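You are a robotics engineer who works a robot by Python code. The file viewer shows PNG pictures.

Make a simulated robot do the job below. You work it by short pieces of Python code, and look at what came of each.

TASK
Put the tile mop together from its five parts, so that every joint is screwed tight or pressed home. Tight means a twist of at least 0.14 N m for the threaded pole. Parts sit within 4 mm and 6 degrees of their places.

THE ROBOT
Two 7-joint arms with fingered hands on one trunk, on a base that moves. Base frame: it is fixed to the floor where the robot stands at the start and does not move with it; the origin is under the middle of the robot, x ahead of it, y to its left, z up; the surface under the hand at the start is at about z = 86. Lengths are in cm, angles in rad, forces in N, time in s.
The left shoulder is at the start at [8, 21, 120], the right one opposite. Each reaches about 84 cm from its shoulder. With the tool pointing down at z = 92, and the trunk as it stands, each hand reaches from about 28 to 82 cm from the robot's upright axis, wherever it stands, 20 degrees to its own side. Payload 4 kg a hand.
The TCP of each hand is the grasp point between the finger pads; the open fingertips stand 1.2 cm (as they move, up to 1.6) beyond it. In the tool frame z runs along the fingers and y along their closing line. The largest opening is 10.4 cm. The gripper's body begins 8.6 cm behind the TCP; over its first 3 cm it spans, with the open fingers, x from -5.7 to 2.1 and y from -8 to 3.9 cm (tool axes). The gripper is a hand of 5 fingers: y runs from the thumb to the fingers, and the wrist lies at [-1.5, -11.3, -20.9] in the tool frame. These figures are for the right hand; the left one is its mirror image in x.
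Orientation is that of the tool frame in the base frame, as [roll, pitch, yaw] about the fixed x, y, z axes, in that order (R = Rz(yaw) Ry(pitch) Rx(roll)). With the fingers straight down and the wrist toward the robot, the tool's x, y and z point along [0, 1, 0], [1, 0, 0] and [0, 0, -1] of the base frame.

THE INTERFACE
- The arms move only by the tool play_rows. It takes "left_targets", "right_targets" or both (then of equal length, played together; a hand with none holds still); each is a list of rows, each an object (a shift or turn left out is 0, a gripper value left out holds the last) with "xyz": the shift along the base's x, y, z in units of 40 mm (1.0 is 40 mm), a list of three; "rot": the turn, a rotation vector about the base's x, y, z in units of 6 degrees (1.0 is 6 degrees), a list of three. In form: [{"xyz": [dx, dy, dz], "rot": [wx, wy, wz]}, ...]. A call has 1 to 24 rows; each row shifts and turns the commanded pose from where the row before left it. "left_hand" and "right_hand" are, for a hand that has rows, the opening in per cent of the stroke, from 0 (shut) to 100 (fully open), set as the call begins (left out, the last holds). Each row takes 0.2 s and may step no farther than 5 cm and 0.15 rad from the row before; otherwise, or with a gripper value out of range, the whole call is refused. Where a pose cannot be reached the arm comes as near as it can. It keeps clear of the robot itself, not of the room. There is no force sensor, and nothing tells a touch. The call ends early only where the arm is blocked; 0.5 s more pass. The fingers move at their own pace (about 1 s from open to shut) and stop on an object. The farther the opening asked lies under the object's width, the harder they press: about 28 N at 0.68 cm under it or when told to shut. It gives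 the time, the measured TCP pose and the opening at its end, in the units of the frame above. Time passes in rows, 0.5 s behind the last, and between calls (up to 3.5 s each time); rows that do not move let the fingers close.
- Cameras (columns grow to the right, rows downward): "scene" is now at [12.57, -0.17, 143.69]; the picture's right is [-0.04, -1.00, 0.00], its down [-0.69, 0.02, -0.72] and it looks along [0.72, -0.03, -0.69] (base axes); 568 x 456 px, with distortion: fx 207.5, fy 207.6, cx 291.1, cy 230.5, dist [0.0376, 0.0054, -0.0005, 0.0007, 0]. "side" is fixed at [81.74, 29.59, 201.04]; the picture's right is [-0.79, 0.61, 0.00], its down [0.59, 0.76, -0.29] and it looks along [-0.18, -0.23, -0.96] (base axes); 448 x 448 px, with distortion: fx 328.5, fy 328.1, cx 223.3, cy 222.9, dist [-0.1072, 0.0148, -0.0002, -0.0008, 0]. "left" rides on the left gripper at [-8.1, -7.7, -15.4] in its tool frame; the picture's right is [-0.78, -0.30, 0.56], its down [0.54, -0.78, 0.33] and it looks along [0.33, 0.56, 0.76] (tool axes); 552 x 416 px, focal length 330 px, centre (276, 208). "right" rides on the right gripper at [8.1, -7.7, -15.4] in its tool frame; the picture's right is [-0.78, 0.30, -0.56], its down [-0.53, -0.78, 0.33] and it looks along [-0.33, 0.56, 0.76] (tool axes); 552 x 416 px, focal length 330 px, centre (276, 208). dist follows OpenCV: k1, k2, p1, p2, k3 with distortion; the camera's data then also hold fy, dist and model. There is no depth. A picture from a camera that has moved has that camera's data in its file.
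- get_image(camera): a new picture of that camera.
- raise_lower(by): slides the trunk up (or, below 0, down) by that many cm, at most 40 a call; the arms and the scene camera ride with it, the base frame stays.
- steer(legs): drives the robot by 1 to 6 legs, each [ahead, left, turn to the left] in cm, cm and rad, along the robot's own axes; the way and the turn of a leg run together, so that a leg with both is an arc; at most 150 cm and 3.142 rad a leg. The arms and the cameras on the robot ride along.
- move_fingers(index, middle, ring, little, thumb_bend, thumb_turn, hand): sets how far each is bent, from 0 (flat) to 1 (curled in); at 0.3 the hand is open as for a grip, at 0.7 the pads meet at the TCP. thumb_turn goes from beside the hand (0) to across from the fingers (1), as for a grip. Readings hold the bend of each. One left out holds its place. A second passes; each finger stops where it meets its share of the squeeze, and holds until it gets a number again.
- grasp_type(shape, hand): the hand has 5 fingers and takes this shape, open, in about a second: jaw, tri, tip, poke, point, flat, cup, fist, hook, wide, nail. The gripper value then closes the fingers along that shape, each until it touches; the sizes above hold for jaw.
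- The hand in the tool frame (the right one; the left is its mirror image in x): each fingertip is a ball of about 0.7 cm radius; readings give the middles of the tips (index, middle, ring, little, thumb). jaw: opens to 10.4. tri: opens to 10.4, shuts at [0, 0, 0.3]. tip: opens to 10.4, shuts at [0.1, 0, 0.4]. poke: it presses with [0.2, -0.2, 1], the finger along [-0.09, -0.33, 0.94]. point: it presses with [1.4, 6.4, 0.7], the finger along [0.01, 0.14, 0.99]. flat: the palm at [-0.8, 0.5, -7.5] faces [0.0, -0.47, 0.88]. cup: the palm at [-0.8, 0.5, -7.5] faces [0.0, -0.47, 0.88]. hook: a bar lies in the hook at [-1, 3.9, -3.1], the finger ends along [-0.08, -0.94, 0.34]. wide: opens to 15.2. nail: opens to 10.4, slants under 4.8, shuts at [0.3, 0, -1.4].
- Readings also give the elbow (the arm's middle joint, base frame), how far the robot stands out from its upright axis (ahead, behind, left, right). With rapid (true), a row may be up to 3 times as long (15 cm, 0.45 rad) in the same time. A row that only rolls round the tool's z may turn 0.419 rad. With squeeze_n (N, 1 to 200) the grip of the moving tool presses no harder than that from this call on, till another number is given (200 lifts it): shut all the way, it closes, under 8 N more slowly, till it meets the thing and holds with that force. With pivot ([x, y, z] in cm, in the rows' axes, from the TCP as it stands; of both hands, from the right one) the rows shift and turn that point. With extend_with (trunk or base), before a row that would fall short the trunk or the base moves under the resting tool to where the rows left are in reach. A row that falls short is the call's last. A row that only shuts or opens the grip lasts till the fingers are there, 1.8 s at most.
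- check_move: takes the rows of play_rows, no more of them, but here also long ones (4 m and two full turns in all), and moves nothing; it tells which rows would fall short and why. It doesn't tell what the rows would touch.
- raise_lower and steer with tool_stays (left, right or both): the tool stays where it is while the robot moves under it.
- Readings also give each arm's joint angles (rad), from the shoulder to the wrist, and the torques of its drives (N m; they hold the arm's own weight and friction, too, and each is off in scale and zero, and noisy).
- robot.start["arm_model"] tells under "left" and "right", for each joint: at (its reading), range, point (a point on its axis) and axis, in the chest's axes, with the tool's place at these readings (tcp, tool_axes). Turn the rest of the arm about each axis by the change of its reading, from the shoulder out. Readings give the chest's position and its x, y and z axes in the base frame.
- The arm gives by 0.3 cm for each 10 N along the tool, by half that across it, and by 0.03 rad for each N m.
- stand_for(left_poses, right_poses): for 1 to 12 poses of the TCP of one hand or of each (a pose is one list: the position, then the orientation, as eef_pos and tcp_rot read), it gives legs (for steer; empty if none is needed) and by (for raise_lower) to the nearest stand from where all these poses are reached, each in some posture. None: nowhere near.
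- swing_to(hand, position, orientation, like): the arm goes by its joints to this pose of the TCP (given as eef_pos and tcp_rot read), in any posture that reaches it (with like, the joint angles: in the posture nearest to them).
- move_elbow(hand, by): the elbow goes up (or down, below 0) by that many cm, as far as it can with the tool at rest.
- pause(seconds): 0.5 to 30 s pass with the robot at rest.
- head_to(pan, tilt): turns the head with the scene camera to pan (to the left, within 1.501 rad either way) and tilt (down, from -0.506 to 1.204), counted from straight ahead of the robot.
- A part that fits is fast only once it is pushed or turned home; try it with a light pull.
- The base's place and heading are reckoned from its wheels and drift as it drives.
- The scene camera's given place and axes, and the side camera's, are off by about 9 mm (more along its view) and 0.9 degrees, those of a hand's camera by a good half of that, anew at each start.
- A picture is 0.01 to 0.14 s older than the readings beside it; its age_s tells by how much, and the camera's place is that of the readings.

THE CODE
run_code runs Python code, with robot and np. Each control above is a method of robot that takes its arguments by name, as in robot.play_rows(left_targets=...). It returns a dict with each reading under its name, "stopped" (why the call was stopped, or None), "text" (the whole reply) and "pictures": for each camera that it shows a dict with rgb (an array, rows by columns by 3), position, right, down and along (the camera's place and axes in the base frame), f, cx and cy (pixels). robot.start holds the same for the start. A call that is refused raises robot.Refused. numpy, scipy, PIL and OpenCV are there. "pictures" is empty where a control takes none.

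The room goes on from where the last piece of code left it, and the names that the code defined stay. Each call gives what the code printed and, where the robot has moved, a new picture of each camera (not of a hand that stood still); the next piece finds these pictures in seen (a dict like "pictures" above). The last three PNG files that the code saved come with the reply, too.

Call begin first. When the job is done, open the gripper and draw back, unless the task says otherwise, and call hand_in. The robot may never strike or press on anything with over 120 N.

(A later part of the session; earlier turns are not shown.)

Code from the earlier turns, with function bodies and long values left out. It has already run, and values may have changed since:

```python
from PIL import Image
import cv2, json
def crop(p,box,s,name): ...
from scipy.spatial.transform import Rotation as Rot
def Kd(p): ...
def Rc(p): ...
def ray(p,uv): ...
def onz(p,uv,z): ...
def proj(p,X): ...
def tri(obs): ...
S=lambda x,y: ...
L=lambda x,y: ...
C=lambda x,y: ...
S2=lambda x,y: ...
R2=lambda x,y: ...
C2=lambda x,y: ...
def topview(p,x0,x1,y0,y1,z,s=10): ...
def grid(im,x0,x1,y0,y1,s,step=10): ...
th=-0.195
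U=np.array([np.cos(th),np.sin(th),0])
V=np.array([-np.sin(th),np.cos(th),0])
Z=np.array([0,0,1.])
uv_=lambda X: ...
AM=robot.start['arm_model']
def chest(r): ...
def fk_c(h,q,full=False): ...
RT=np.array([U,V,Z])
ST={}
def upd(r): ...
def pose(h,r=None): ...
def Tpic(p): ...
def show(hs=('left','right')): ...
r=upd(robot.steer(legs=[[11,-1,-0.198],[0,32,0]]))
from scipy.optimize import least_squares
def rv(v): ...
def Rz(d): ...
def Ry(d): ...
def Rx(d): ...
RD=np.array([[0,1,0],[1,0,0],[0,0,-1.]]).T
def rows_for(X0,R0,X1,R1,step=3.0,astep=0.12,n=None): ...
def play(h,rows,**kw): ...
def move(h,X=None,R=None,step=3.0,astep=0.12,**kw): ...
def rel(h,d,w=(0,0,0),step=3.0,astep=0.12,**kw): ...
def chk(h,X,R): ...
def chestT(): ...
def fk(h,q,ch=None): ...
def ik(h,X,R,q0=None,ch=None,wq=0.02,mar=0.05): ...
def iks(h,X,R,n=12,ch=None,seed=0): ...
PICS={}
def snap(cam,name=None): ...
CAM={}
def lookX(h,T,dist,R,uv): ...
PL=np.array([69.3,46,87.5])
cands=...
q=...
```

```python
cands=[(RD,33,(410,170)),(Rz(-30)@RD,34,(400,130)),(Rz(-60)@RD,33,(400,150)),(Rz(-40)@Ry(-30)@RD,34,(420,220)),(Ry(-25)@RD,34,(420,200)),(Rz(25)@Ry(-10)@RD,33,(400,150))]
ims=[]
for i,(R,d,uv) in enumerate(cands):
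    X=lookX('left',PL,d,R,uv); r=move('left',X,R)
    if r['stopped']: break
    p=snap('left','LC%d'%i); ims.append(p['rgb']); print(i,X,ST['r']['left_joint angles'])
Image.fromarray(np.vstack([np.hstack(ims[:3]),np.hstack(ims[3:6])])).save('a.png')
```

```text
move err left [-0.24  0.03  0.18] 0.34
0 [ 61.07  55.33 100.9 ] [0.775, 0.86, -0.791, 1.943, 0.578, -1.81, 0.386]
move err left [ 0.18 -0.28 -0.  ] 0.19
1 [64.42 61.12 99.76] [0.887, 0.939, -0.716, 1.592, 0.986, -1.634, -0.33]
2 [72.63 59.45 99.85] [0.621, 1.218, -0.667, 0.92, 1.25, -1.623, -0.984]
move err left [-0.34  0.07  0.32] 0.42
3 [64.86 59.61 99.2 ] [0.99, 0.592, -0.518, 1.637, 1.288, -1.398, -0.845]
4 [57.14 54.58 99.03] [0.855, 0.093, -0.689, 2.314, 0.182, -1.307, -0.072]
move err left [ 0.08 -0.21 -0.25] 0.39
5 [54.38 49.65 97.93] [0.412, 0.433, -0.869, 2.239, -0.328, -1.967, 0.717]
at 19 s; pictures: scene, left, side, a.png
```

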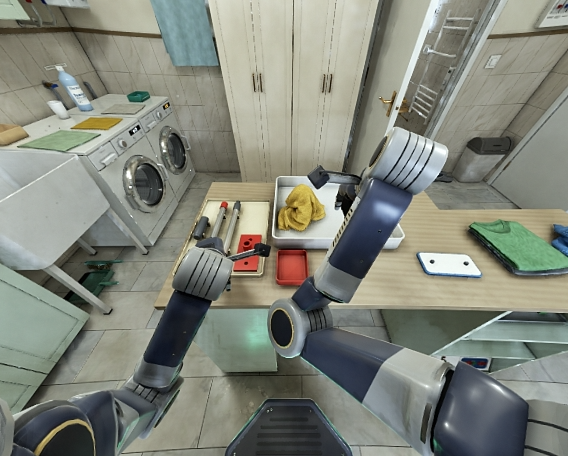

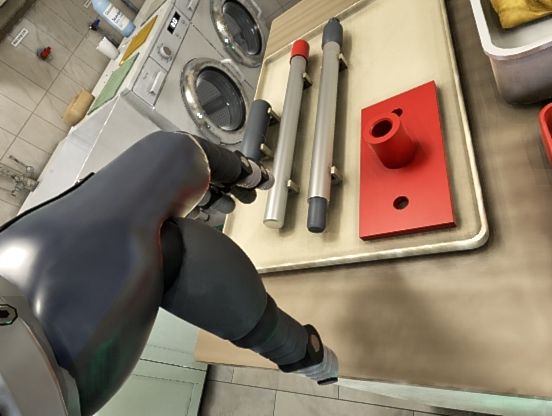

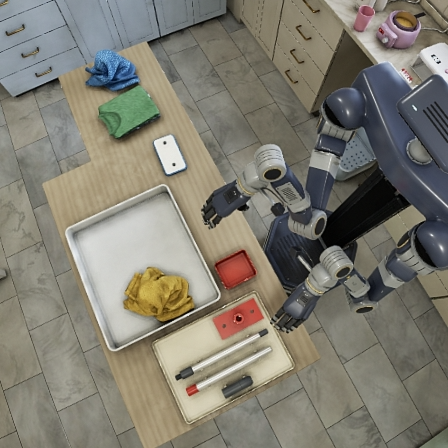

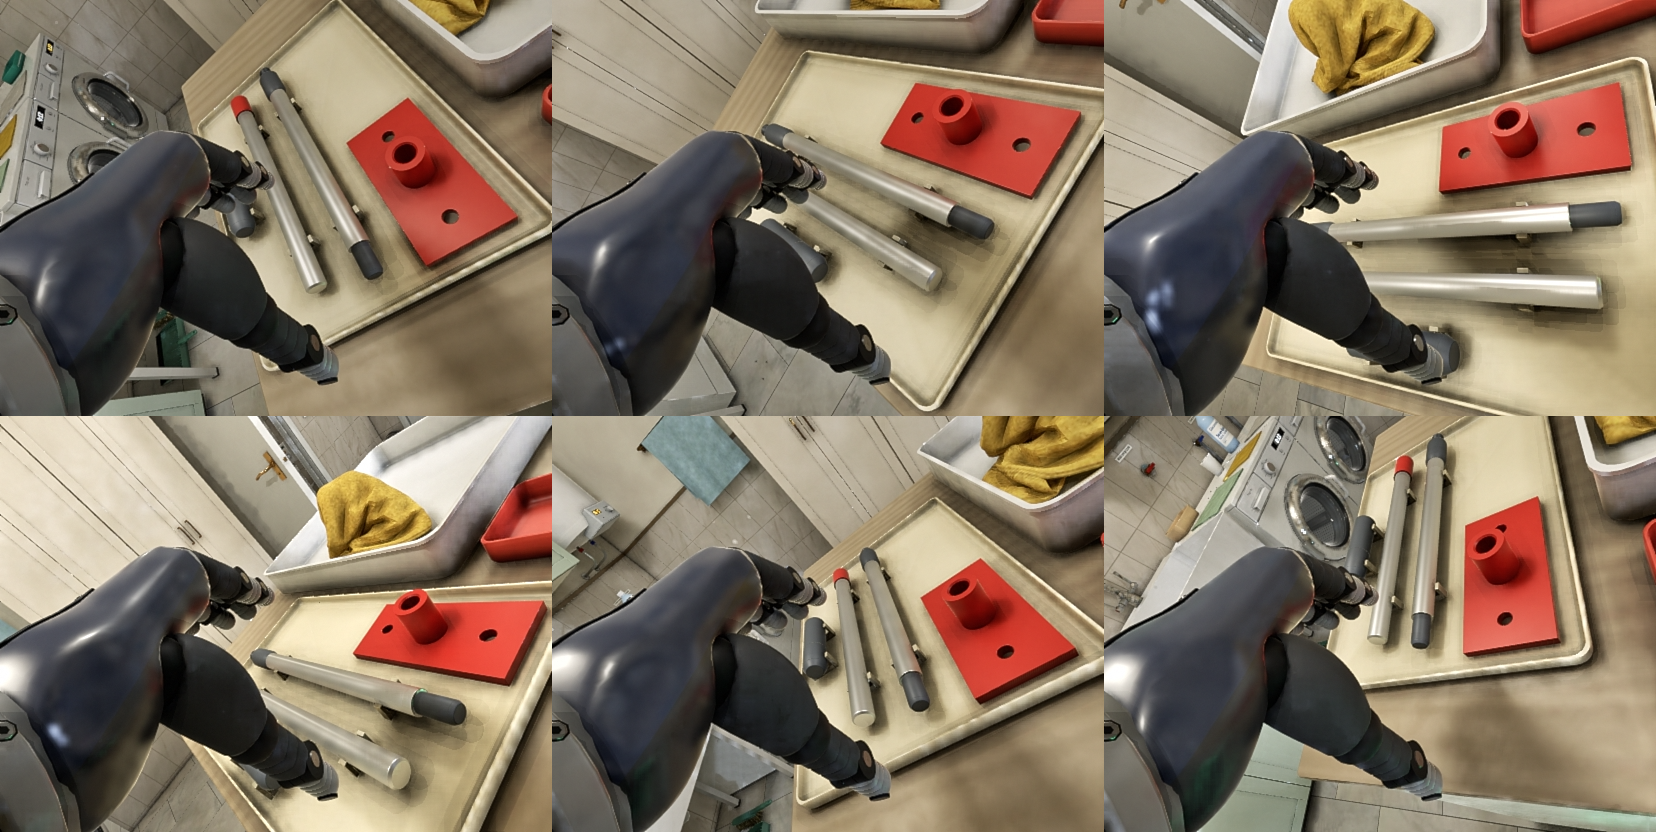

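```python
from scipy.ndimage import map_coordinates, gaussian_filter
DC={'left':np.zeros(6),'right':np.zeros(6)}
def cal(p,d=None):
    if p['cam'] not in DC: return p
    d=DC[p['cam']] if d is None else d
    q=dict(p);R=Rc(p);R2=R@rv(d[3:6])
    q['position']=p['position']+R@d[:3];q['right'],q['down'],q['along']=R2.T
    return q
def pj(p,X):
    X=np.atleast_2d(X);c=(X-p['position'])@Rc(p);K,d=Kd(p)
    x=c[:,0]/c[:,2];y=c[:,1]/c[:,2];r2=x*x+y*y;k=1+d[0]*r2+d[1]*r2**2
    return np.stack([K[0,0]*(x*k+2*d[2]*x*y+d[3]*(r2+2*x*x))+K[0,2],K[1,1]*(y*k+d[2]*(r2+2*y*y)+2*d[3]*x*y)+K[1,2]],1)
ob={0:[(347,143),(408,98),(517,215),(430,264),(388,136),(450,216),(405,153)],
1:[(329,145),(363,83),(529,110),(479,194),(365,117.5),(469,145),(401,104)],
2:[(336,189),(339,118),(516,83),(528,166),(360,153),(482,129),(402,118)],
3:[(354,236),(388,187),(545,185),(507,262),(387,213),(488,219),(412,183)],
4:[(369,179),(428,143),(525,236),(426,282),None,(453,236),(409,170)],
5:[(361,108),(434,81),(455,222),(360,236),None,(401,203),(381,128)]}
def platepts(m):
    cx,cy,cz,yaw,a,b,hd,hs=m[:8]
    loc=np.array([[a,b,0],[a,-b,0],[-a,-b,0],[-a,b,0],[hd,0,0],[-hd,0,0],[0,0,hs]])
    return loc@Rz(yaw).T+[cx,cy,cz]
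def f(x):
    res=[]
    for i,o in ob.items():
        uv=pj(cal(PICS['LC%d'%i],x[:6]),platepts(x[6:]))
        for a,b in zip(uv,o):
            if b is not None: res+=list(a-b)
    return np.r_[res,x[:3]/0.5,x[3:6]/0.01]
s=least_squares(f,np.r_[np.zeros(6),69,46,87,0,7.7,3.8,5.2,3.8]);print(s.x[:3],np.degrees(s.x[3:6]),s.x[6:],np.std(s.fun[:-6]))
print(s.fun.round(1))
DC['left']=s.x[:6];PM=s.x[6:]
def overlay(p,curves,box=None,s=4,name=None,pts=None):
    box=box or (0,0,p['rgb'].shape[1],p['rgb'].shape[0])
    im=Image.fromarray(p['rgb']).crop(box);im=np.array(im.resize((im.width*s,im.height*s),Image.BICUBIC))
    for c in curves:
        uv=(pj(p,c)-box[:2]+.5)*s-.5
        if len(uv)==1: cv2.drawMarker(im,tuple(int(round(t)) for t in uv[0]),(0,255,0),cv2.MARKER_CROSS,12,1)
        else: cv2.polylines(im,[np.round(uv*16).astype(np.int32)],False,(0,255,0),1,cv2.LINE_AA,4)
    if pts is not None:
        for uv in pts: cv2.circle(im,tuple(np.round(((uv-box[:2]+.5)*s-.5)*16).astype(int).tolist()),24,(0,128,255),-1,cv2.LINE_AA,4)
    if name: Image.fromarray(im).save(name)
    return im
def circ(c,r,ax=(0,0,1),n=40):
    ax=np.array(ax,float);ax/=np.linalg.norm(ax);a=np.cross(ax,[1,0,0] if abs(ax[0])<.8 else [0,1,0]);a/=np.linalg.norm(a);b=np.cross(ax,a)
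    t=np.linspace(0,2*np.pi,n+1)[:,None];return np.array(c)+r*(np.cos(t)*a+np.sin(t)*b)
pp=platepts(PM);cv=[pp[[0,1,2,3,0]],circ(pp[4],.6),circ(pp[5],.6),circ(pp[6],.9),circ(pp[6],1.5)]
overlay(cal(PICS['LC2']),cv,(320,70,550,210),5,'a.png');overlay(cal(PICS['LC5']),cv,(340,70,480,250),5,'b.png');
```

```text
[-0.79  0.28 -0.09] [-0.36  0.52  1.14] [68.33 46.16 87.26 -0.06  7.72  3.73  5.14  4.14] 1.4890902773996444
[-0.3 -1.6  0.1 -1.7  0.6 -0.1 -2.5 -0.5  0.8 -0.4  0.7 -1.   0.6 -1.5 -0.1 -2.8  1.2 -0.9  0.4  2.7  0.6  1.9  1.5  0.1  1.   0.2 -0.3  1.2 -0.6 -0.3  0.2
  6.6 -0.4 -2.  -0.8 -2.4  1.4 -2.   0.2 -1.1  2.3 -1.6 -0.8  0.9 -1.4  0.9 -1.6  0.6 -1.5  1.   1.1 -0.1  0.4  1.  -2.3  2.5  0.1  2.   1.  -1.6  0.1 -3.9
 -0.1  0.4  2.4 -0.2 -1.3  0.3 -0.   1.3 -0.6 -0.5 -1.5  1.2 -0.3  1.9  0.2  0.6 -0.1  0.1 -1.6  0.6 -0.2 -0.6  0.9  2. ]
at 19 s; pictures: a.png, b.png
```

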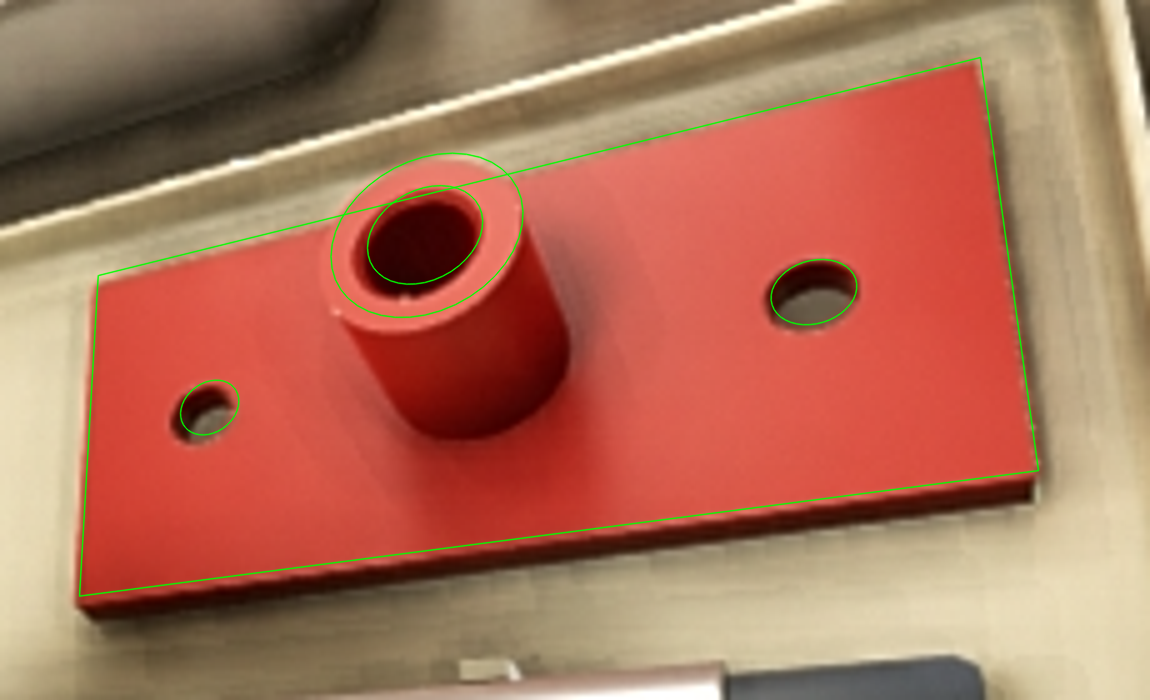

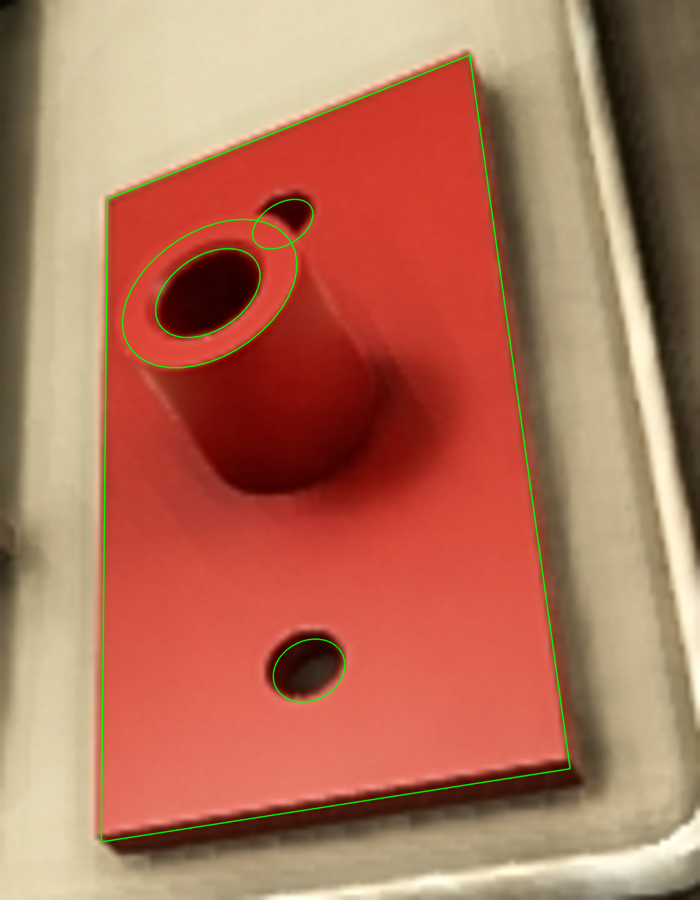

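```python
move('left',[58,56,106],RD)
PD=np.array([64,-21.5,87.5])
cands=[(RD,33,(142,170)),(Rz(30)@RD,34,(152,130)),(Rz(55)@RD,33,(152,150)),(Rz(40)@Ry(-30)@RD,34,(132,220)),(Ry(-25)@RD,34,(132,200)),(Rz(-35)@Ry(-10)@RD,33,(152,150))]
q=None
for R,d,uv in cands:
    X=lookX('right',PD,d,R,uv); q,e=ik('right',X,R,q); print(X,q,round(e,2))
```

```text
move err left [0.09 0.48 0.43] 0.3
[ 55.7  -30.83 100.82] [ 0.57  1.36  1.12  1.06 -0.5  -1.76 -1.36] 0.0
[ 59.04 -36.64  99.68] [ 1.01  1.58  1.62  0.08 -0.97 -1.55 -1.61] 1.61
[ 66.09 -35.24  99.77] [ 0.91  1.62  2.35  0.08 -1.73 -1.53 -1.9 ] 6.43
[ 59.55 -35.12  99.09] [ 1.15  1.48  2.52  0.08 -1.39 -1.65 -1.87] 3.83
[ 51.82 -30.08  98.92] [ 0.83  1.93  2.42  1.33 -1.19 -1.42 -2.22] 0.0
[ 48.64 -22.46  97.83] [ 0.26  2.11  2.19  1.94 -0.91 -0.91 -1.97] 0.0
at 21 s; pictures: scene, left, side
```

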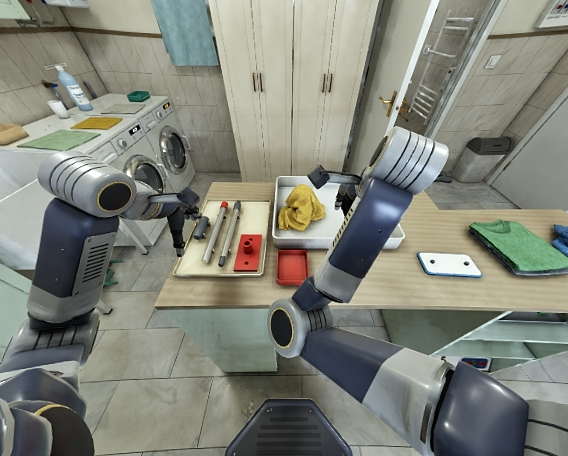

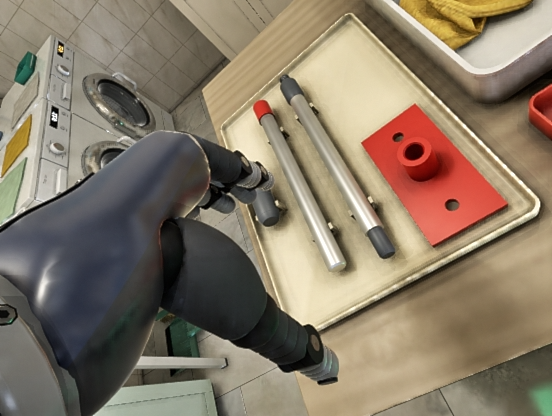

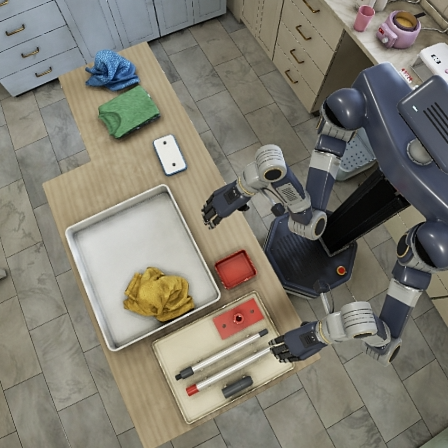

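```python
Z0=[dict(xyz=[0,0,0],rot=[0,0,0])]
def tips(h):
    r=ST['r'];print(h,r[h+'_shape'],'w',r[h+'_grip_width'],r[h+'_fingertips'],r[h+'_bend'])
def grip(h,pc,n=1,**kw):
    r=upd(robot.play_rows(**{h+'_targets':Z0*n,h+'_hand':pc},**kw));tips(h);return r
upd(robot.grasp_type(shape='tri',hand='left'));tips('left');print(pose('left')[0])
for pc in(60,30,20):
    grip('left',pc);print(pose('left')[0])
snap('left','t')
upd(robot.grasp_type(shape='jaw',hand='left'))
for pc in(60,40,22):
    grip('left',pc);print(pose('left')[0])
snap('left','t2')
Image.fromarray(np.hstack([PICS['t']['rgb'],PICS['t2']['rgb']])).resize((1656,624),Image.BICUBIC).save('a.png')
```

```text
left tri w 10.2 [[-0.89, 5.85, 0.37], [0.86, 5.91, 0.35], [2.51, -0.8, -5.01], [3.61, -0.93, -5.58], [0.01, -6.03, 0.14]] [0.31, 0.3, 0.92, 0.92, 0.3, 0.97]
[ 58.18  56.26 106.38]
left tri w 6.18 [[-0.91, 3.8, 0.34], [0.89, 3.84, 0.4], [2.48, -0.73, -5.54], [3.6, -0.78, -6.2], [-0.01, -3.83, 0.27]] [0.46, 0.46, 0.95, 0.96, 0.47, 1.0]
[ 58.19  56.26 106.38]
left tri w 3.12 [[-0.84, 2.12, 0.4], [0.89, 2.23, 0.27], [2.48, -0.73, -5.54], [3.7, -0.78, -6.16], [-0.03, -2.21, 0.17]] [0.59, 0.59, 0.95, 0.96, 0.58, 1.0]
[ 58.19  56.26 106.38]
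left tri w 2.07 [[-0.94, 1.74, 0.4], [0.89, 1.73, 0.45], [2.54, -0.71, -5.69], [3.7, -0.78, -6.16], [0.01, -1.68, 0.23]] [0.63, 0.63, 0.95, 0.96, 0.62, 1.0]
[ 58.19  56.26 106.38]
left jaw w 6.22 [[-0.6, 3.78, 0.43], [1.06, 3.81, 0.36], [2.76, 3.91, 0.01], [4.32, 3.95, -1.21], [-0.11, -3.88, 0.29]] [0.47, 0.46, 0.46, 0.46, 0.46, 0.99]
[ 58.19  56.26 106.38]
left jaw w 3.87 [[-0.51, 2.6, 0.36], [1.09, 2.65, 0.37], [2.64, 2.92, 0.06], [4.24, 3.0, -1.21], [-0.02, -2.39, 0.23]] [0.56, 0.55, 0.54, 0.54, 0.56, 1.0]
[ 58.19  56.26 106.38]
left jaw w 2.39 [[-0.57, 1.86, 0.33], [1.07, 1.81, 0.43], [2.68, 1.85, 0.04], [4.3, 2.14, -1.22], [0.02, -1.91, 0.29]] [0.62, 0.61, 0.61, 0.61, 0.61, 1.0]
[ 58.19  56.26 106.38]
at 30 s; pictures: scene, left, side, a.png
```

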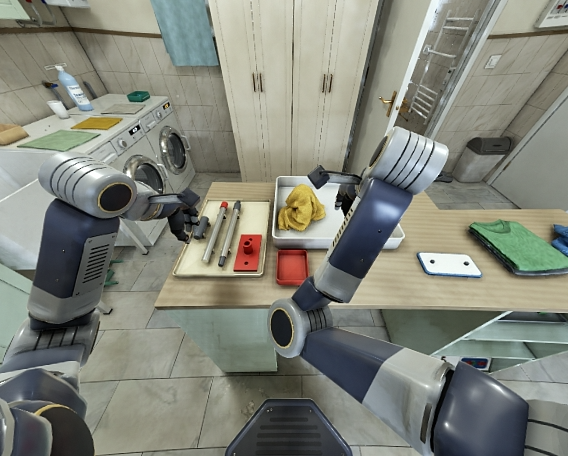

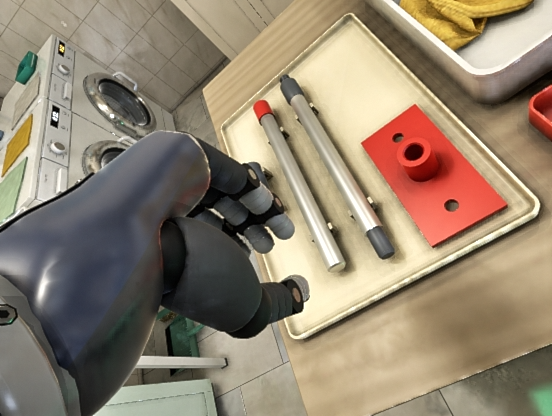

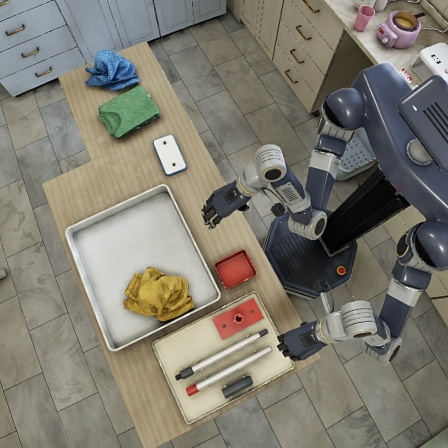

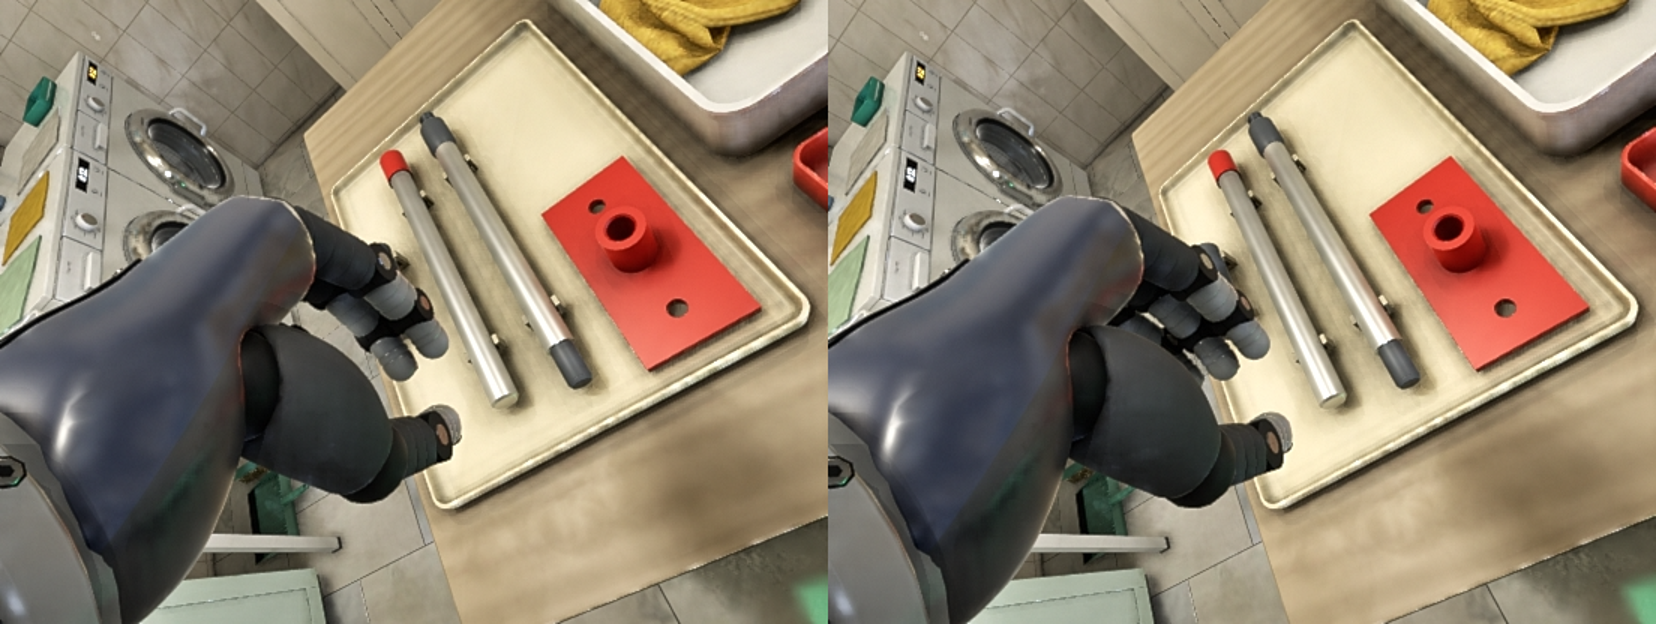

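```python
CMD={h:pose(h) for h in('left','right')}
def sync(*hs):
    for h in hs or ('left','right'): CMD[h]=pose(h)
def mv(h,X=None,R=None,step=3.0,astep=0.12,hold=0,q=False,**kw):
    X0,R0=CMD[h]
    X=X0 if X is None else np.array(X,float); R=R0 if R is None else R
    r=play(h,rows_for(X0,R0,X,R,step,astep)+Z0*hold,**kw)
    X1,R1=pose(h)
    e=X1-X;a=np.degrees(Rot.from_matrix(R1@R.T).as_rotvec())
    CMD[h]=(X,R)
    if r['stopped']: sync(h)
    if not q or np.linalg.norm(e)>0.5: print(h,'cmd',X,'err',e,a)
    return r
def dm(h,d=(0,0,0),dR=None,**kw):
    X,R=CMD[h];return mv(h,X+np.array(d,float),R if dR is None else dR@R,**kw)
upd(robot.grasp_type(shape='tri',hand='left'))
RG=Rz(-90)@RD
mv('left',[68.33,46.16,106],RG,left_hand=60)
mv('left',[68.33,46.16,96],RG,hold=2)
p=cal(snap('left','g1'));show(['left'])
overlay(p,cv+[[pose('left')[0]]],(200,150,552,416),3,'a.png');
```

```text
left cmd [ 68.33  46.16 106.  ] err [-0.15 -0.28 -0.13] [-0.26  0.34 -0.11]
left cmd [68.33 46.16 96.  ] err [-0.31 -0.13 -0.24] [-0.32  0.34  0.12]
left pos [68.02 46.03 95.76] x [ 1.    0.   -0.01] y [ 0.   -1.    0.01] z [-0.01 -0.01 -1.  ] w 6.3 
   q [0.471, 1.152, -0.85, 1.014, 1.429, -1.66, -1.185] tq [0.17, 14.84, 3.37, 3.14, 0.86, 0.27, 0.01] elb [ 42.55  66.02 106.63] bend [0.46, 0.46, 0.95, 0.96, 0.46, 1.0]
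t 36.1 chest [ 11.57  31.41 120.06] hd 0.0040000000000000036
at 36 s; pictures: scene, left, side, a.png
```

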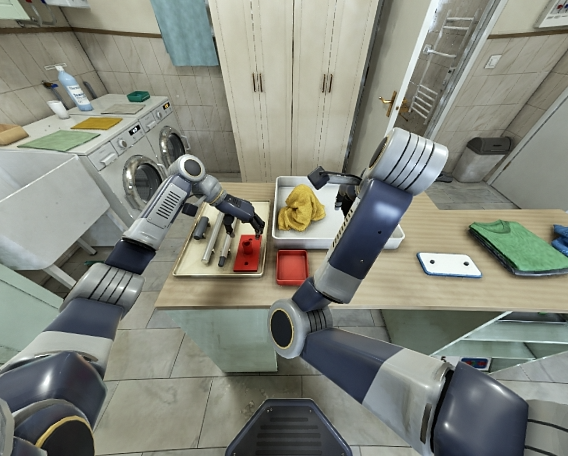

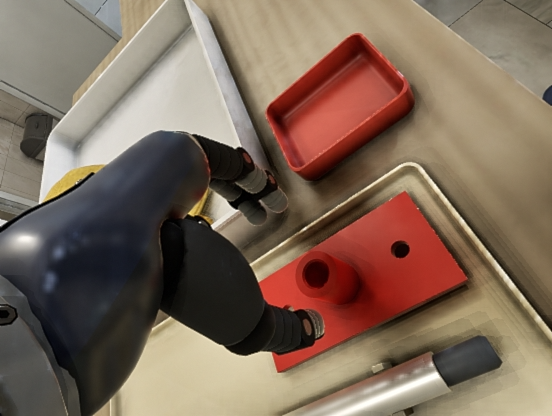

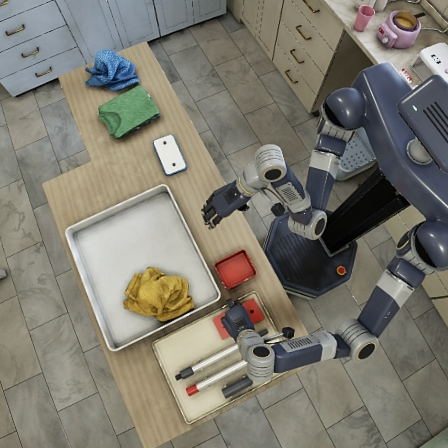

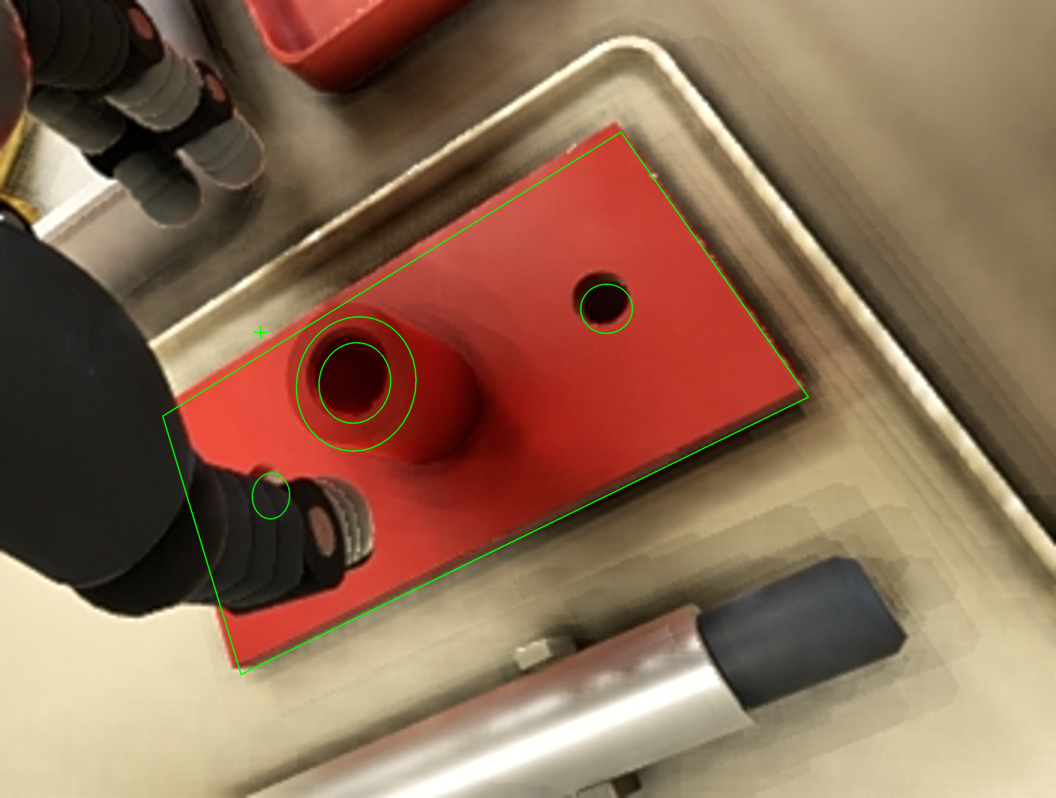

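```python
def edges(p,curve,rng=4,thr=10,mask=None,feat=None,closed=False):
    uv=pj(p,curve); t=np.gradient(uv,axis=0); t/=np.linalg.norm(t,axis=1,keepdims=True)+1e-9
    n=np.stack([-t[:,1],t[:,0]],1)
    if '_f' not in p: p['_f']=gaussian_filter(p['rgb'].astype(float),(0.6,0.6,0))
    im=p['_f'] if feat is None else feat(p['_f'])
    if im.ndim==2: im=im[...,None]
    ss=np.arange(-rng-1,rng+1.01,0.25)
    prof=0
    for o in(-1,0,1):
        xy=uv[:,None]+ss[None,:,None]*n[:,None]+o*0.7*t[:,None]
        prof=prof+np.stack([map_coordinates(im[...,c],[xy[...,1],xy[...,0]],order=1,mode='nearest') for c in range(im.shape[2])],-1)/3
    g=np.linalg.norm(prof[:,4:]-prof[:,:-4],axis=-1); s2=ss[2:-2]
    gw=g*np.exp(-0.5*(s2/(rng*1.2))**2)
    k=gw.argmax(1); ok=(k>0)&(k<len(s2)-1)&(g.max(1)>thr)
    off=np.zeros(len(uv))
    for i in np.where(ok)[0]:
        a,b=max(0,k[i]-4),min(len(s2),k[i]+5);w=np.clip(g[i,a:b]-0.5*g[i,k[i]],0,None);off[i]=(w*s2[a:b]).sum()/w.sum()
    H,W=im.shape[:2]; ok&=(uv[:,0]>3)&(uv[:,0]<W-4)&(uv[:,1]>3)&(uv[:,1]<H-4)
    e=uv+off[:,None]*n
    if mask is not None: ok&=mask(p,e,n)
    return e,n,ok
def redmask(p,e,n):
    out=np.zeros(len(e),bool)
    for s_ in(-3,3):
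        xy=e+s_*n; c=np.stack([map_coordinates(p['_f'][...,k],[xy[:,1],xy[:,0]],order=1,mode='nearest') for k in range(3)],1)
        out|=(c[:,0]>1.6*c[:,1])&(c[:,0]>90)
    return out
def line(a,b,n=20,m=0.05): 
    t=np.linspace(m,1-m,n)[:,None];return np.array(a)*(1-t)+np.array(b)*t
def platecurves(m):
    pp=platepts(m)
    return [line(pp[i],pp[(i+1)%4],24 if i%2 else 14) for i in range(4)]+[circ(pp[4],m[8],n=16),circ(pp[5],m[8],n=16),circ(pp[6],m[9],n=24)]
def fit(views,model,x0,prior,iters=(5,3,2),mask=None,camf=None,thr=10,fs=0.7,feat=None):
    # views: list of pics; model(x,i)->curves ; camf(x,i)->pic
    x=np.array(x0,float);camf=camf or (lambda x,i:views[i])
    for rng in iters:
        E=[]
        for i in range(len(views)):
            p=camf(x,i);E.append([edges(p,c,rng,thr,mask,feat) for c in model(x,i)])
        def f(x):
            res=[]
            for i in range(len(views)):
                p=camf(x,i);cs=model(x,i)
                uv=pj(p,np.vstack(cs));e=np.vstack([a[0] for a in E[i]]);n=np.vstack([a[1] for a in E[i]]);ok=np.concatenate([a[2] for a in E[i]])
                r=((uv-e)*n).sum(1)[ok]
                res.append(np.sign(r)*fs*np.sqrt(np.log1p((r/fs)**2)))
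            return np.r_[np.concatenate(res),prior(x)]
        s=least_squares(f,x,x_scale='jac',max_nfev=30);x=s.x
    return x,s,E
names=['LC%d'%i for i in range(6)]+['L0','t','g1']
vs=[PICS[n] for n in names]
for p in vs: p['_f']=gaussian_filter(p['rgb'].astype(float),(0.6,0.6,0))
def pert(p,d):
    q=dict(p);R=rv(d[3:]);X=p['X']
    q['position']=X+d[:3]+R@(p['position']-X)
    for k in('right','down','along'): q[k]=R@p[k]
    return q
camf=lambda x,i:pert(cal(vs[i],x[:6]),x[16+6*i:22+6*i])
sig=np.tile([.07]*3+[.002]*3,len(vs))
x0=np.r_[DC['left'],PM,0.65,0.9,np.zeros(6*len(vs))]
x,s,E=fit(vs,lambda x,i:platecurves(x[6:16]),x0,lambda x:np.r_[x[:3]/.5,x[3:6]/.01,x[16:]/sig]*1.0,iters=(5,4,3,2),mask=redmask,camf=camf)
print(x[:3],np.degrees(x[3:6]),x[6:16]);print((x[16:]/sig).reshape(-1,6))
overlay(camf(x,8),platecurves(x[6:16]),(240,170,500,400),4,'a.png',np.vstack([e[ok] for e,n,ok in E[8]]));
overlay(camf(x,3),platecurves(x[6:16]),(340,160,552,280),5,'b.png',np.vstack([e[ok] for e,n,ok in E[3]]));
```

```text
[-0.36  0.63 -0.52] [-0.05 -0.38  0.53] [68.37 46.23 87.33  0.56  7.84  3.81  5.23  3.91  0.64  0.91]
[[ 1.18 -0.62  0.19 -0.25 -0.31  0.26]
 [-0.9   0.46 -0.34  0.29  0.31 -0.24]
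 [-0.45 -0.98  0.32 -0.25 -0.   -0.31]
 [ 0.18  0.52  0.09  0.08 -0.22  0.28]
 [ 0.01 -0.55  0.23 -0.28 -0.15  0.15]
 [-0.61  0.58  0.26  0.12 -0.04  0.08]
 [ 0.23  0.21 -0.08  0.22 -0.17  0.05]
 [-0.45 -0.11 -0.12 -0.16  0.26 -0.32]
 [ 0.81  0.49 -0.54  0.33 -0.1  -0.05]]
at 36 s; pictures: a.png, b.png
```

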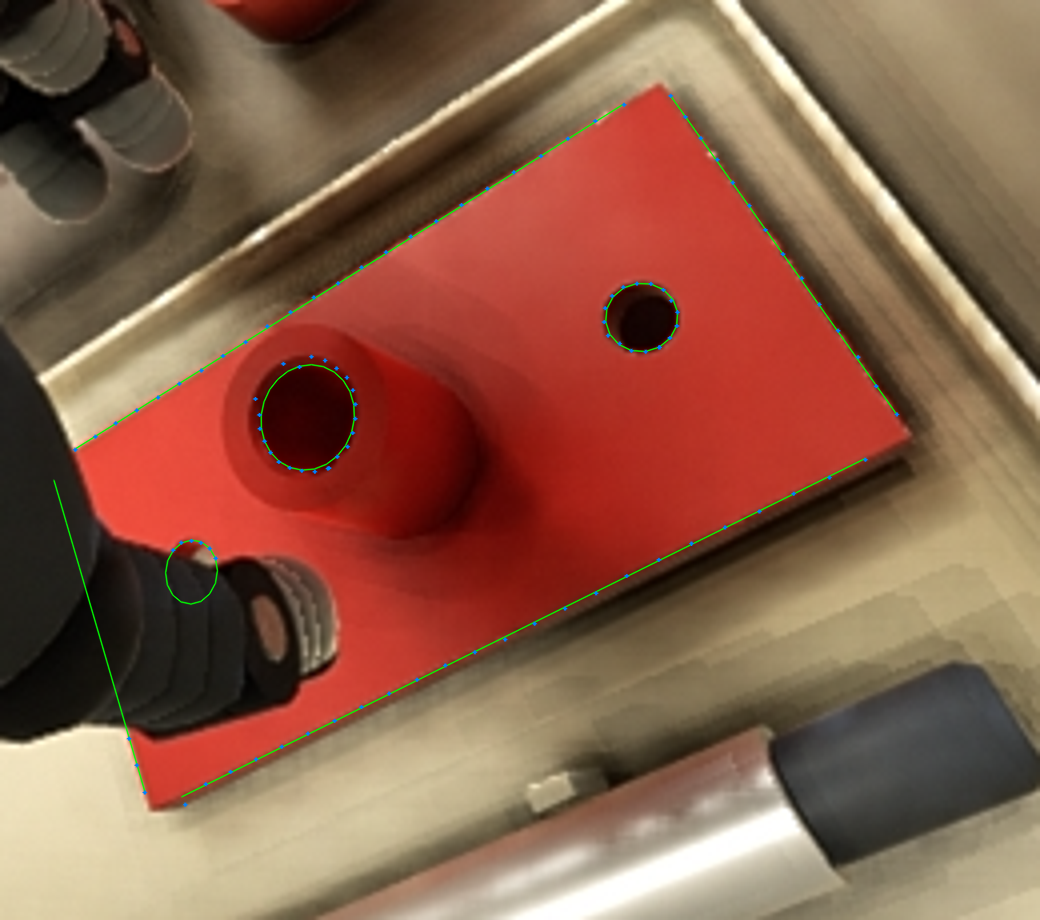

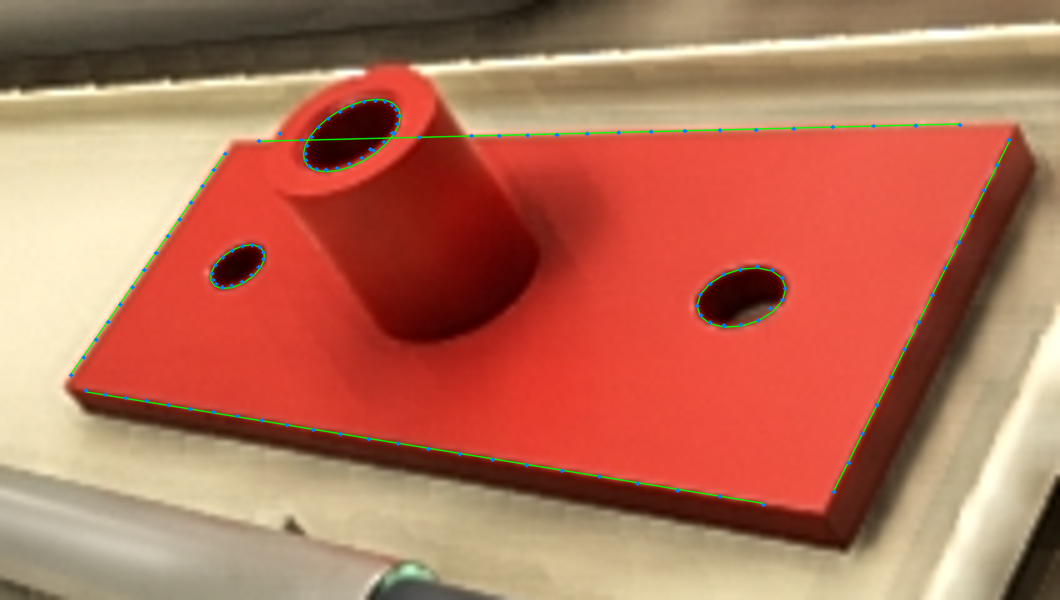

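```python
DC['left']=x[:6].copy();PM=x[6:16].copy();XL0=x.copy()
mv('left',[68.6,46.35,89.9],RG,step=2,hold=1)
p=cal(snap('left','g2'))
def tipcurves(h,p):
    X,R=pose(h);out=[]
    for t in ST['r'][h+'_fingertips']:
        c=X+R@np.array(t);out.append(circ(c,.7,c-p['position']))
    return out
overlay(p,platecurves(PM)+tipcurves('left',p),(200,130,500,400),4,'a.png');
```

```text
left cmd [68.6  46.35 89.9 ] err [-0.38 -0.19 -0.25] [-0.21  0.34  0.12]
at 38 s; pictures: scene, left, side, a.png
```

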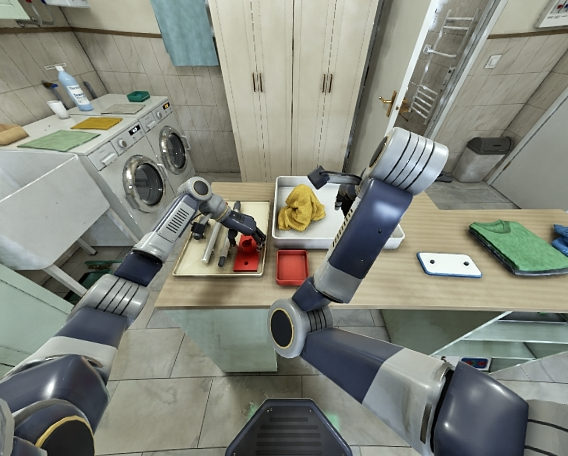

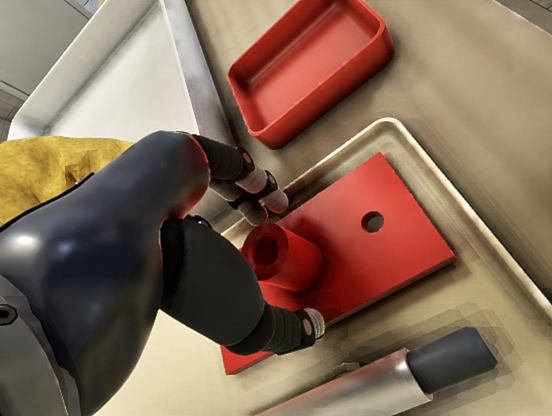

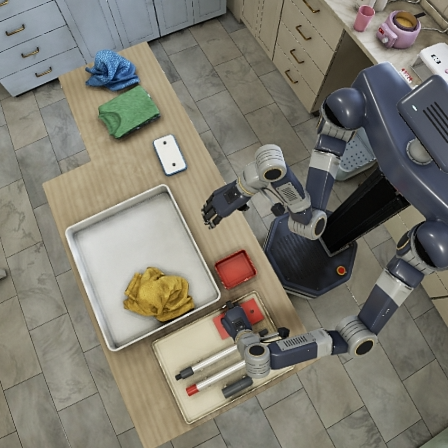

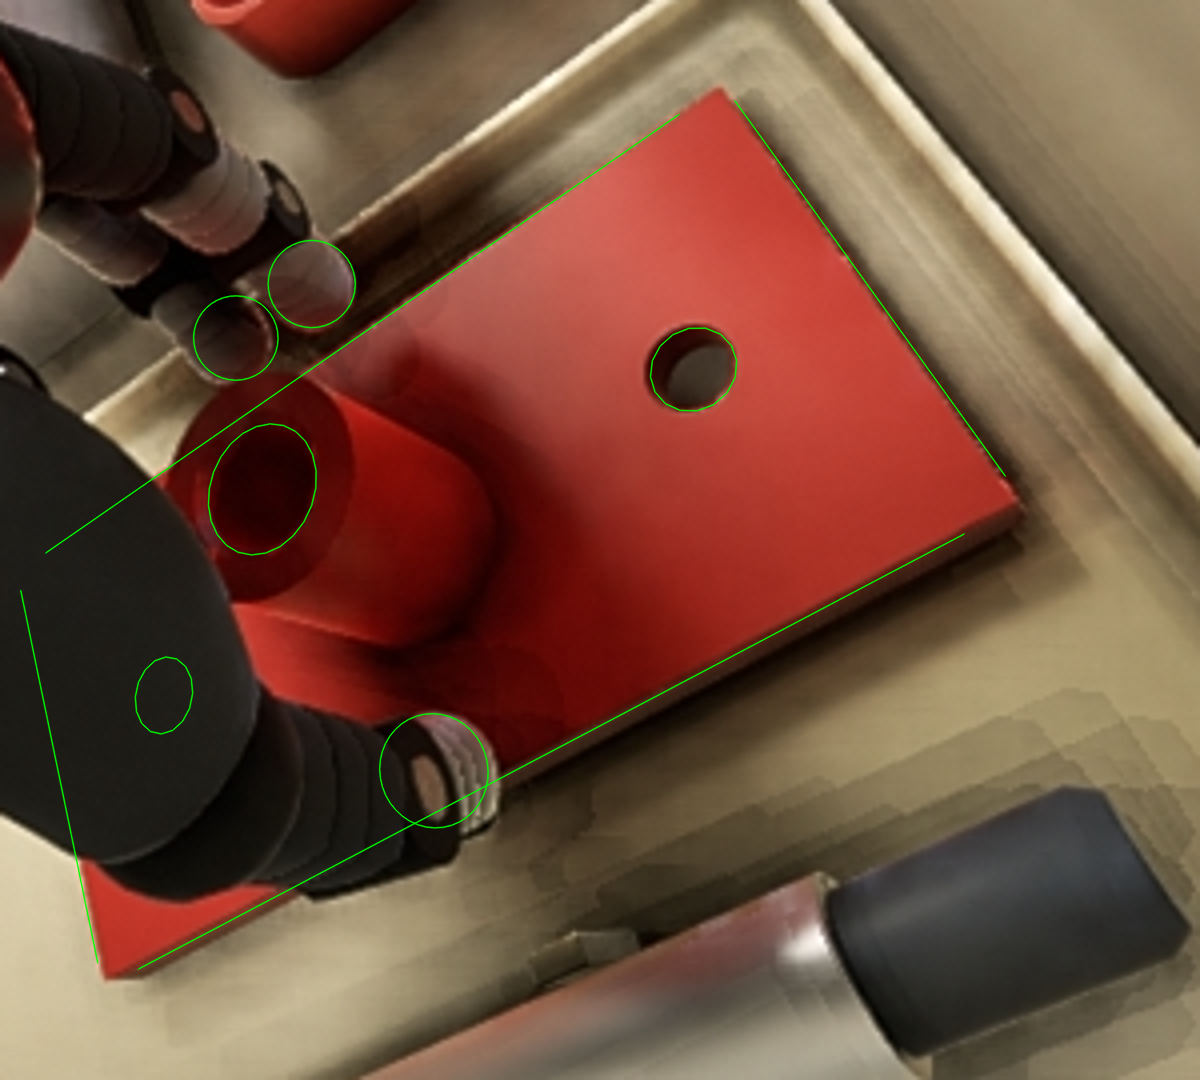

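```python
dm('left',[0.12,0.05,0],Ry(-0.34)@Rx(0.25))
grip('left',0,squeeze_n=20);grip('left',0,3)
snap('left','g3')
dm('left',[0,0,3],step=0.8,hold=1);tips('left')
p=cal(snap('left','g4'))
Image.fromarray(np.hstack([PICS['g3']['rgb'][130:400,200:500],PICS['g4']['rgb'][130:400,200:500]])).resize((1500,675),Image.BICUBIC).save('a.png')
```

```text
left cmd [68.72 46.4  89.9 ] err [-0.33 -0.37 -0.24] [0.07 0.11 0.  ]
left tri w 2.26 [[-0.88, 1.8, 0.43], [0.92, 1.75, 0.36], [2.49, -0.69, -5.68], [3.6, -0.83, -6.34], [-0.07, -2.09, 0.25]] [0.61, 0.62, 0.96, 0.97, 0.61, 1.0]
left tri w 2.14 [[-0.92, 1.71, 0.39], [0.88, 1.67, 0.33], [2.52, -0.63, -6.51], [3.65, -0.61, -6.96], [-0.07, -2.09, 0.25]] [0.62, 0.63, 1.0, 1.0, 0.6, 1.0]
left cmd [68.72 46.4  92.9 ] err [-0.19 -0.11 -0.14] [-0.04  0.11 -0.  ]
left tri w 2.04 [[-0.83, 1.7, 0.46], [0.88, 1.53, 0.36], [2.58, -0.47, -6.53], [3.64, -0.52, -7.06], [-0.07, -2.09, 0.25]] [0.62, 0.63, 1.0, 1.0, 0.6, 1.0]
at 42 s; pictures: scene, left, side, a.png
```

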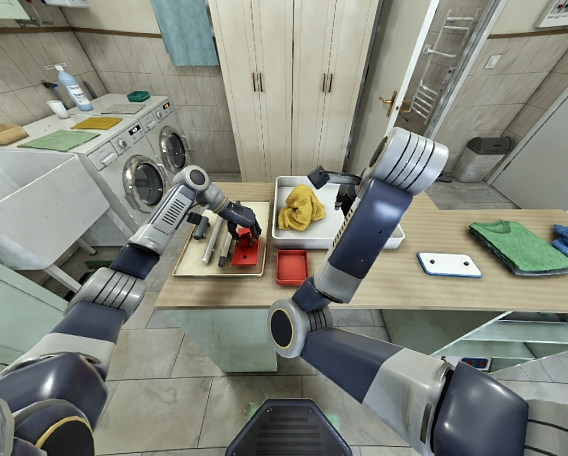

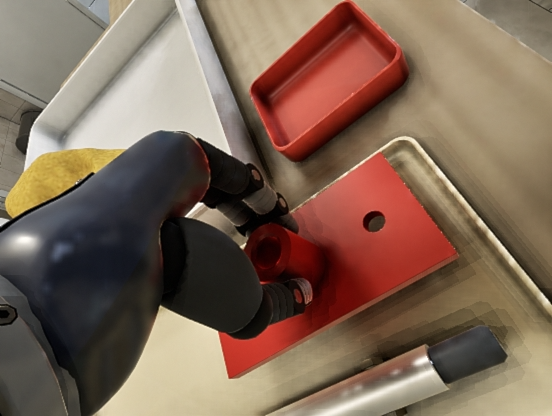

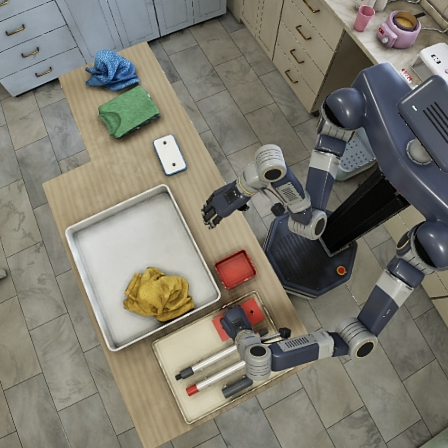

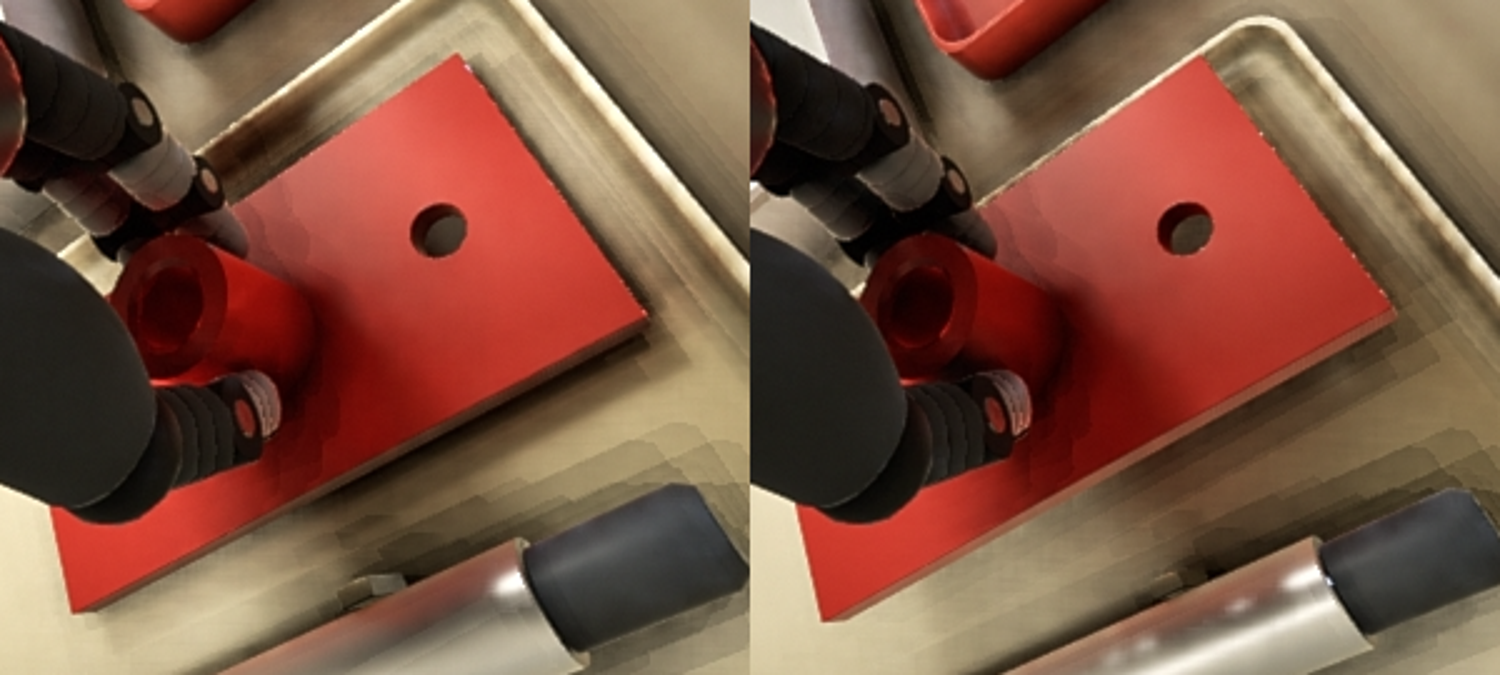

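```python
mv('left',[66,48,104],step=2)
mv('left',[62,52,104],RD,astep=0.1);tips('left')
mv('right',[60,5,106],RD)
r=upd(robot.steer(legs=[[0,-52,0]]));sync();show();tips('left')
```

```text
left cmd [ 66.  48. 104.] err [-0.18 -0.27 -0.29] [-0.04 -0.   -0.  ]
left cmd [ 62.  52. 104.] err [-0.34 -0.18 -0.2 ] [-0.23  0.15  0.13]
left tri w 1.96 [[-0.86, 1.76, 0.38], [0.97, 1.61, 0.38], [2.58, -0.47, -6.53], [3.64, -0.52, -7.06], [0.08, -2.05, 0.33]] [0.62, 0.63, 1.0, 1.0, 0.6, 1.0]
right cmd [ 60.   5. 106.] err [ 0.06 -0.06  0.04] [-0.11  0.09  0.18]
left pos [ 62.17   1.06 103.71] x [-0.01  1.   -0.  ] y [ 1.    0.01 -0.  ] z [-0. -0. -1.] w 1.96 
   q [0.737, 1.056, -0.911, 1.911, 0.698, -1.808, 0.606] tq [0.32, 10.75, 3.59, 1.47, -0.46, 0.71, 0.06] elb [ 37.01  20.01 104.05] bend [0.62, 0.63, 1.0, 1.0, 0.6, 1.0]
right pos [ 61.07 -45.74 106.09] x [-0.02  1.   -0.  ] y [ 1.    0.02 -0.  ] z [-0. -0. -1.] w 10.36 
   q [-0.621, 1.346, 1.11, 1.932, -0.885, -1.787, -1.012] tq [0.0, 10.79, -4.46, -0.63, 0.61, 0.49, -0.04] elb [ 42.74 -21.78 112.46] bend [0.3, 0.3, 0.3, 0.3, 0.3, 0.97]
t 53.1 chest [ 12.15 -19.92 120.06] hd 0.016000000000000014
left tri w 1.96 [[-0.88, 1.77, 0.36], [0.88, 1.71, 0.45], [2.58, -0.47, -6.53], [3.64, -0.52, -7.06], [-0.04, -2.05, 0.31]] [0.62, 0.63, 1.0, 1.0, 0.6, 1.0]
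at 53 s; pictures: scene, right, left, side
```

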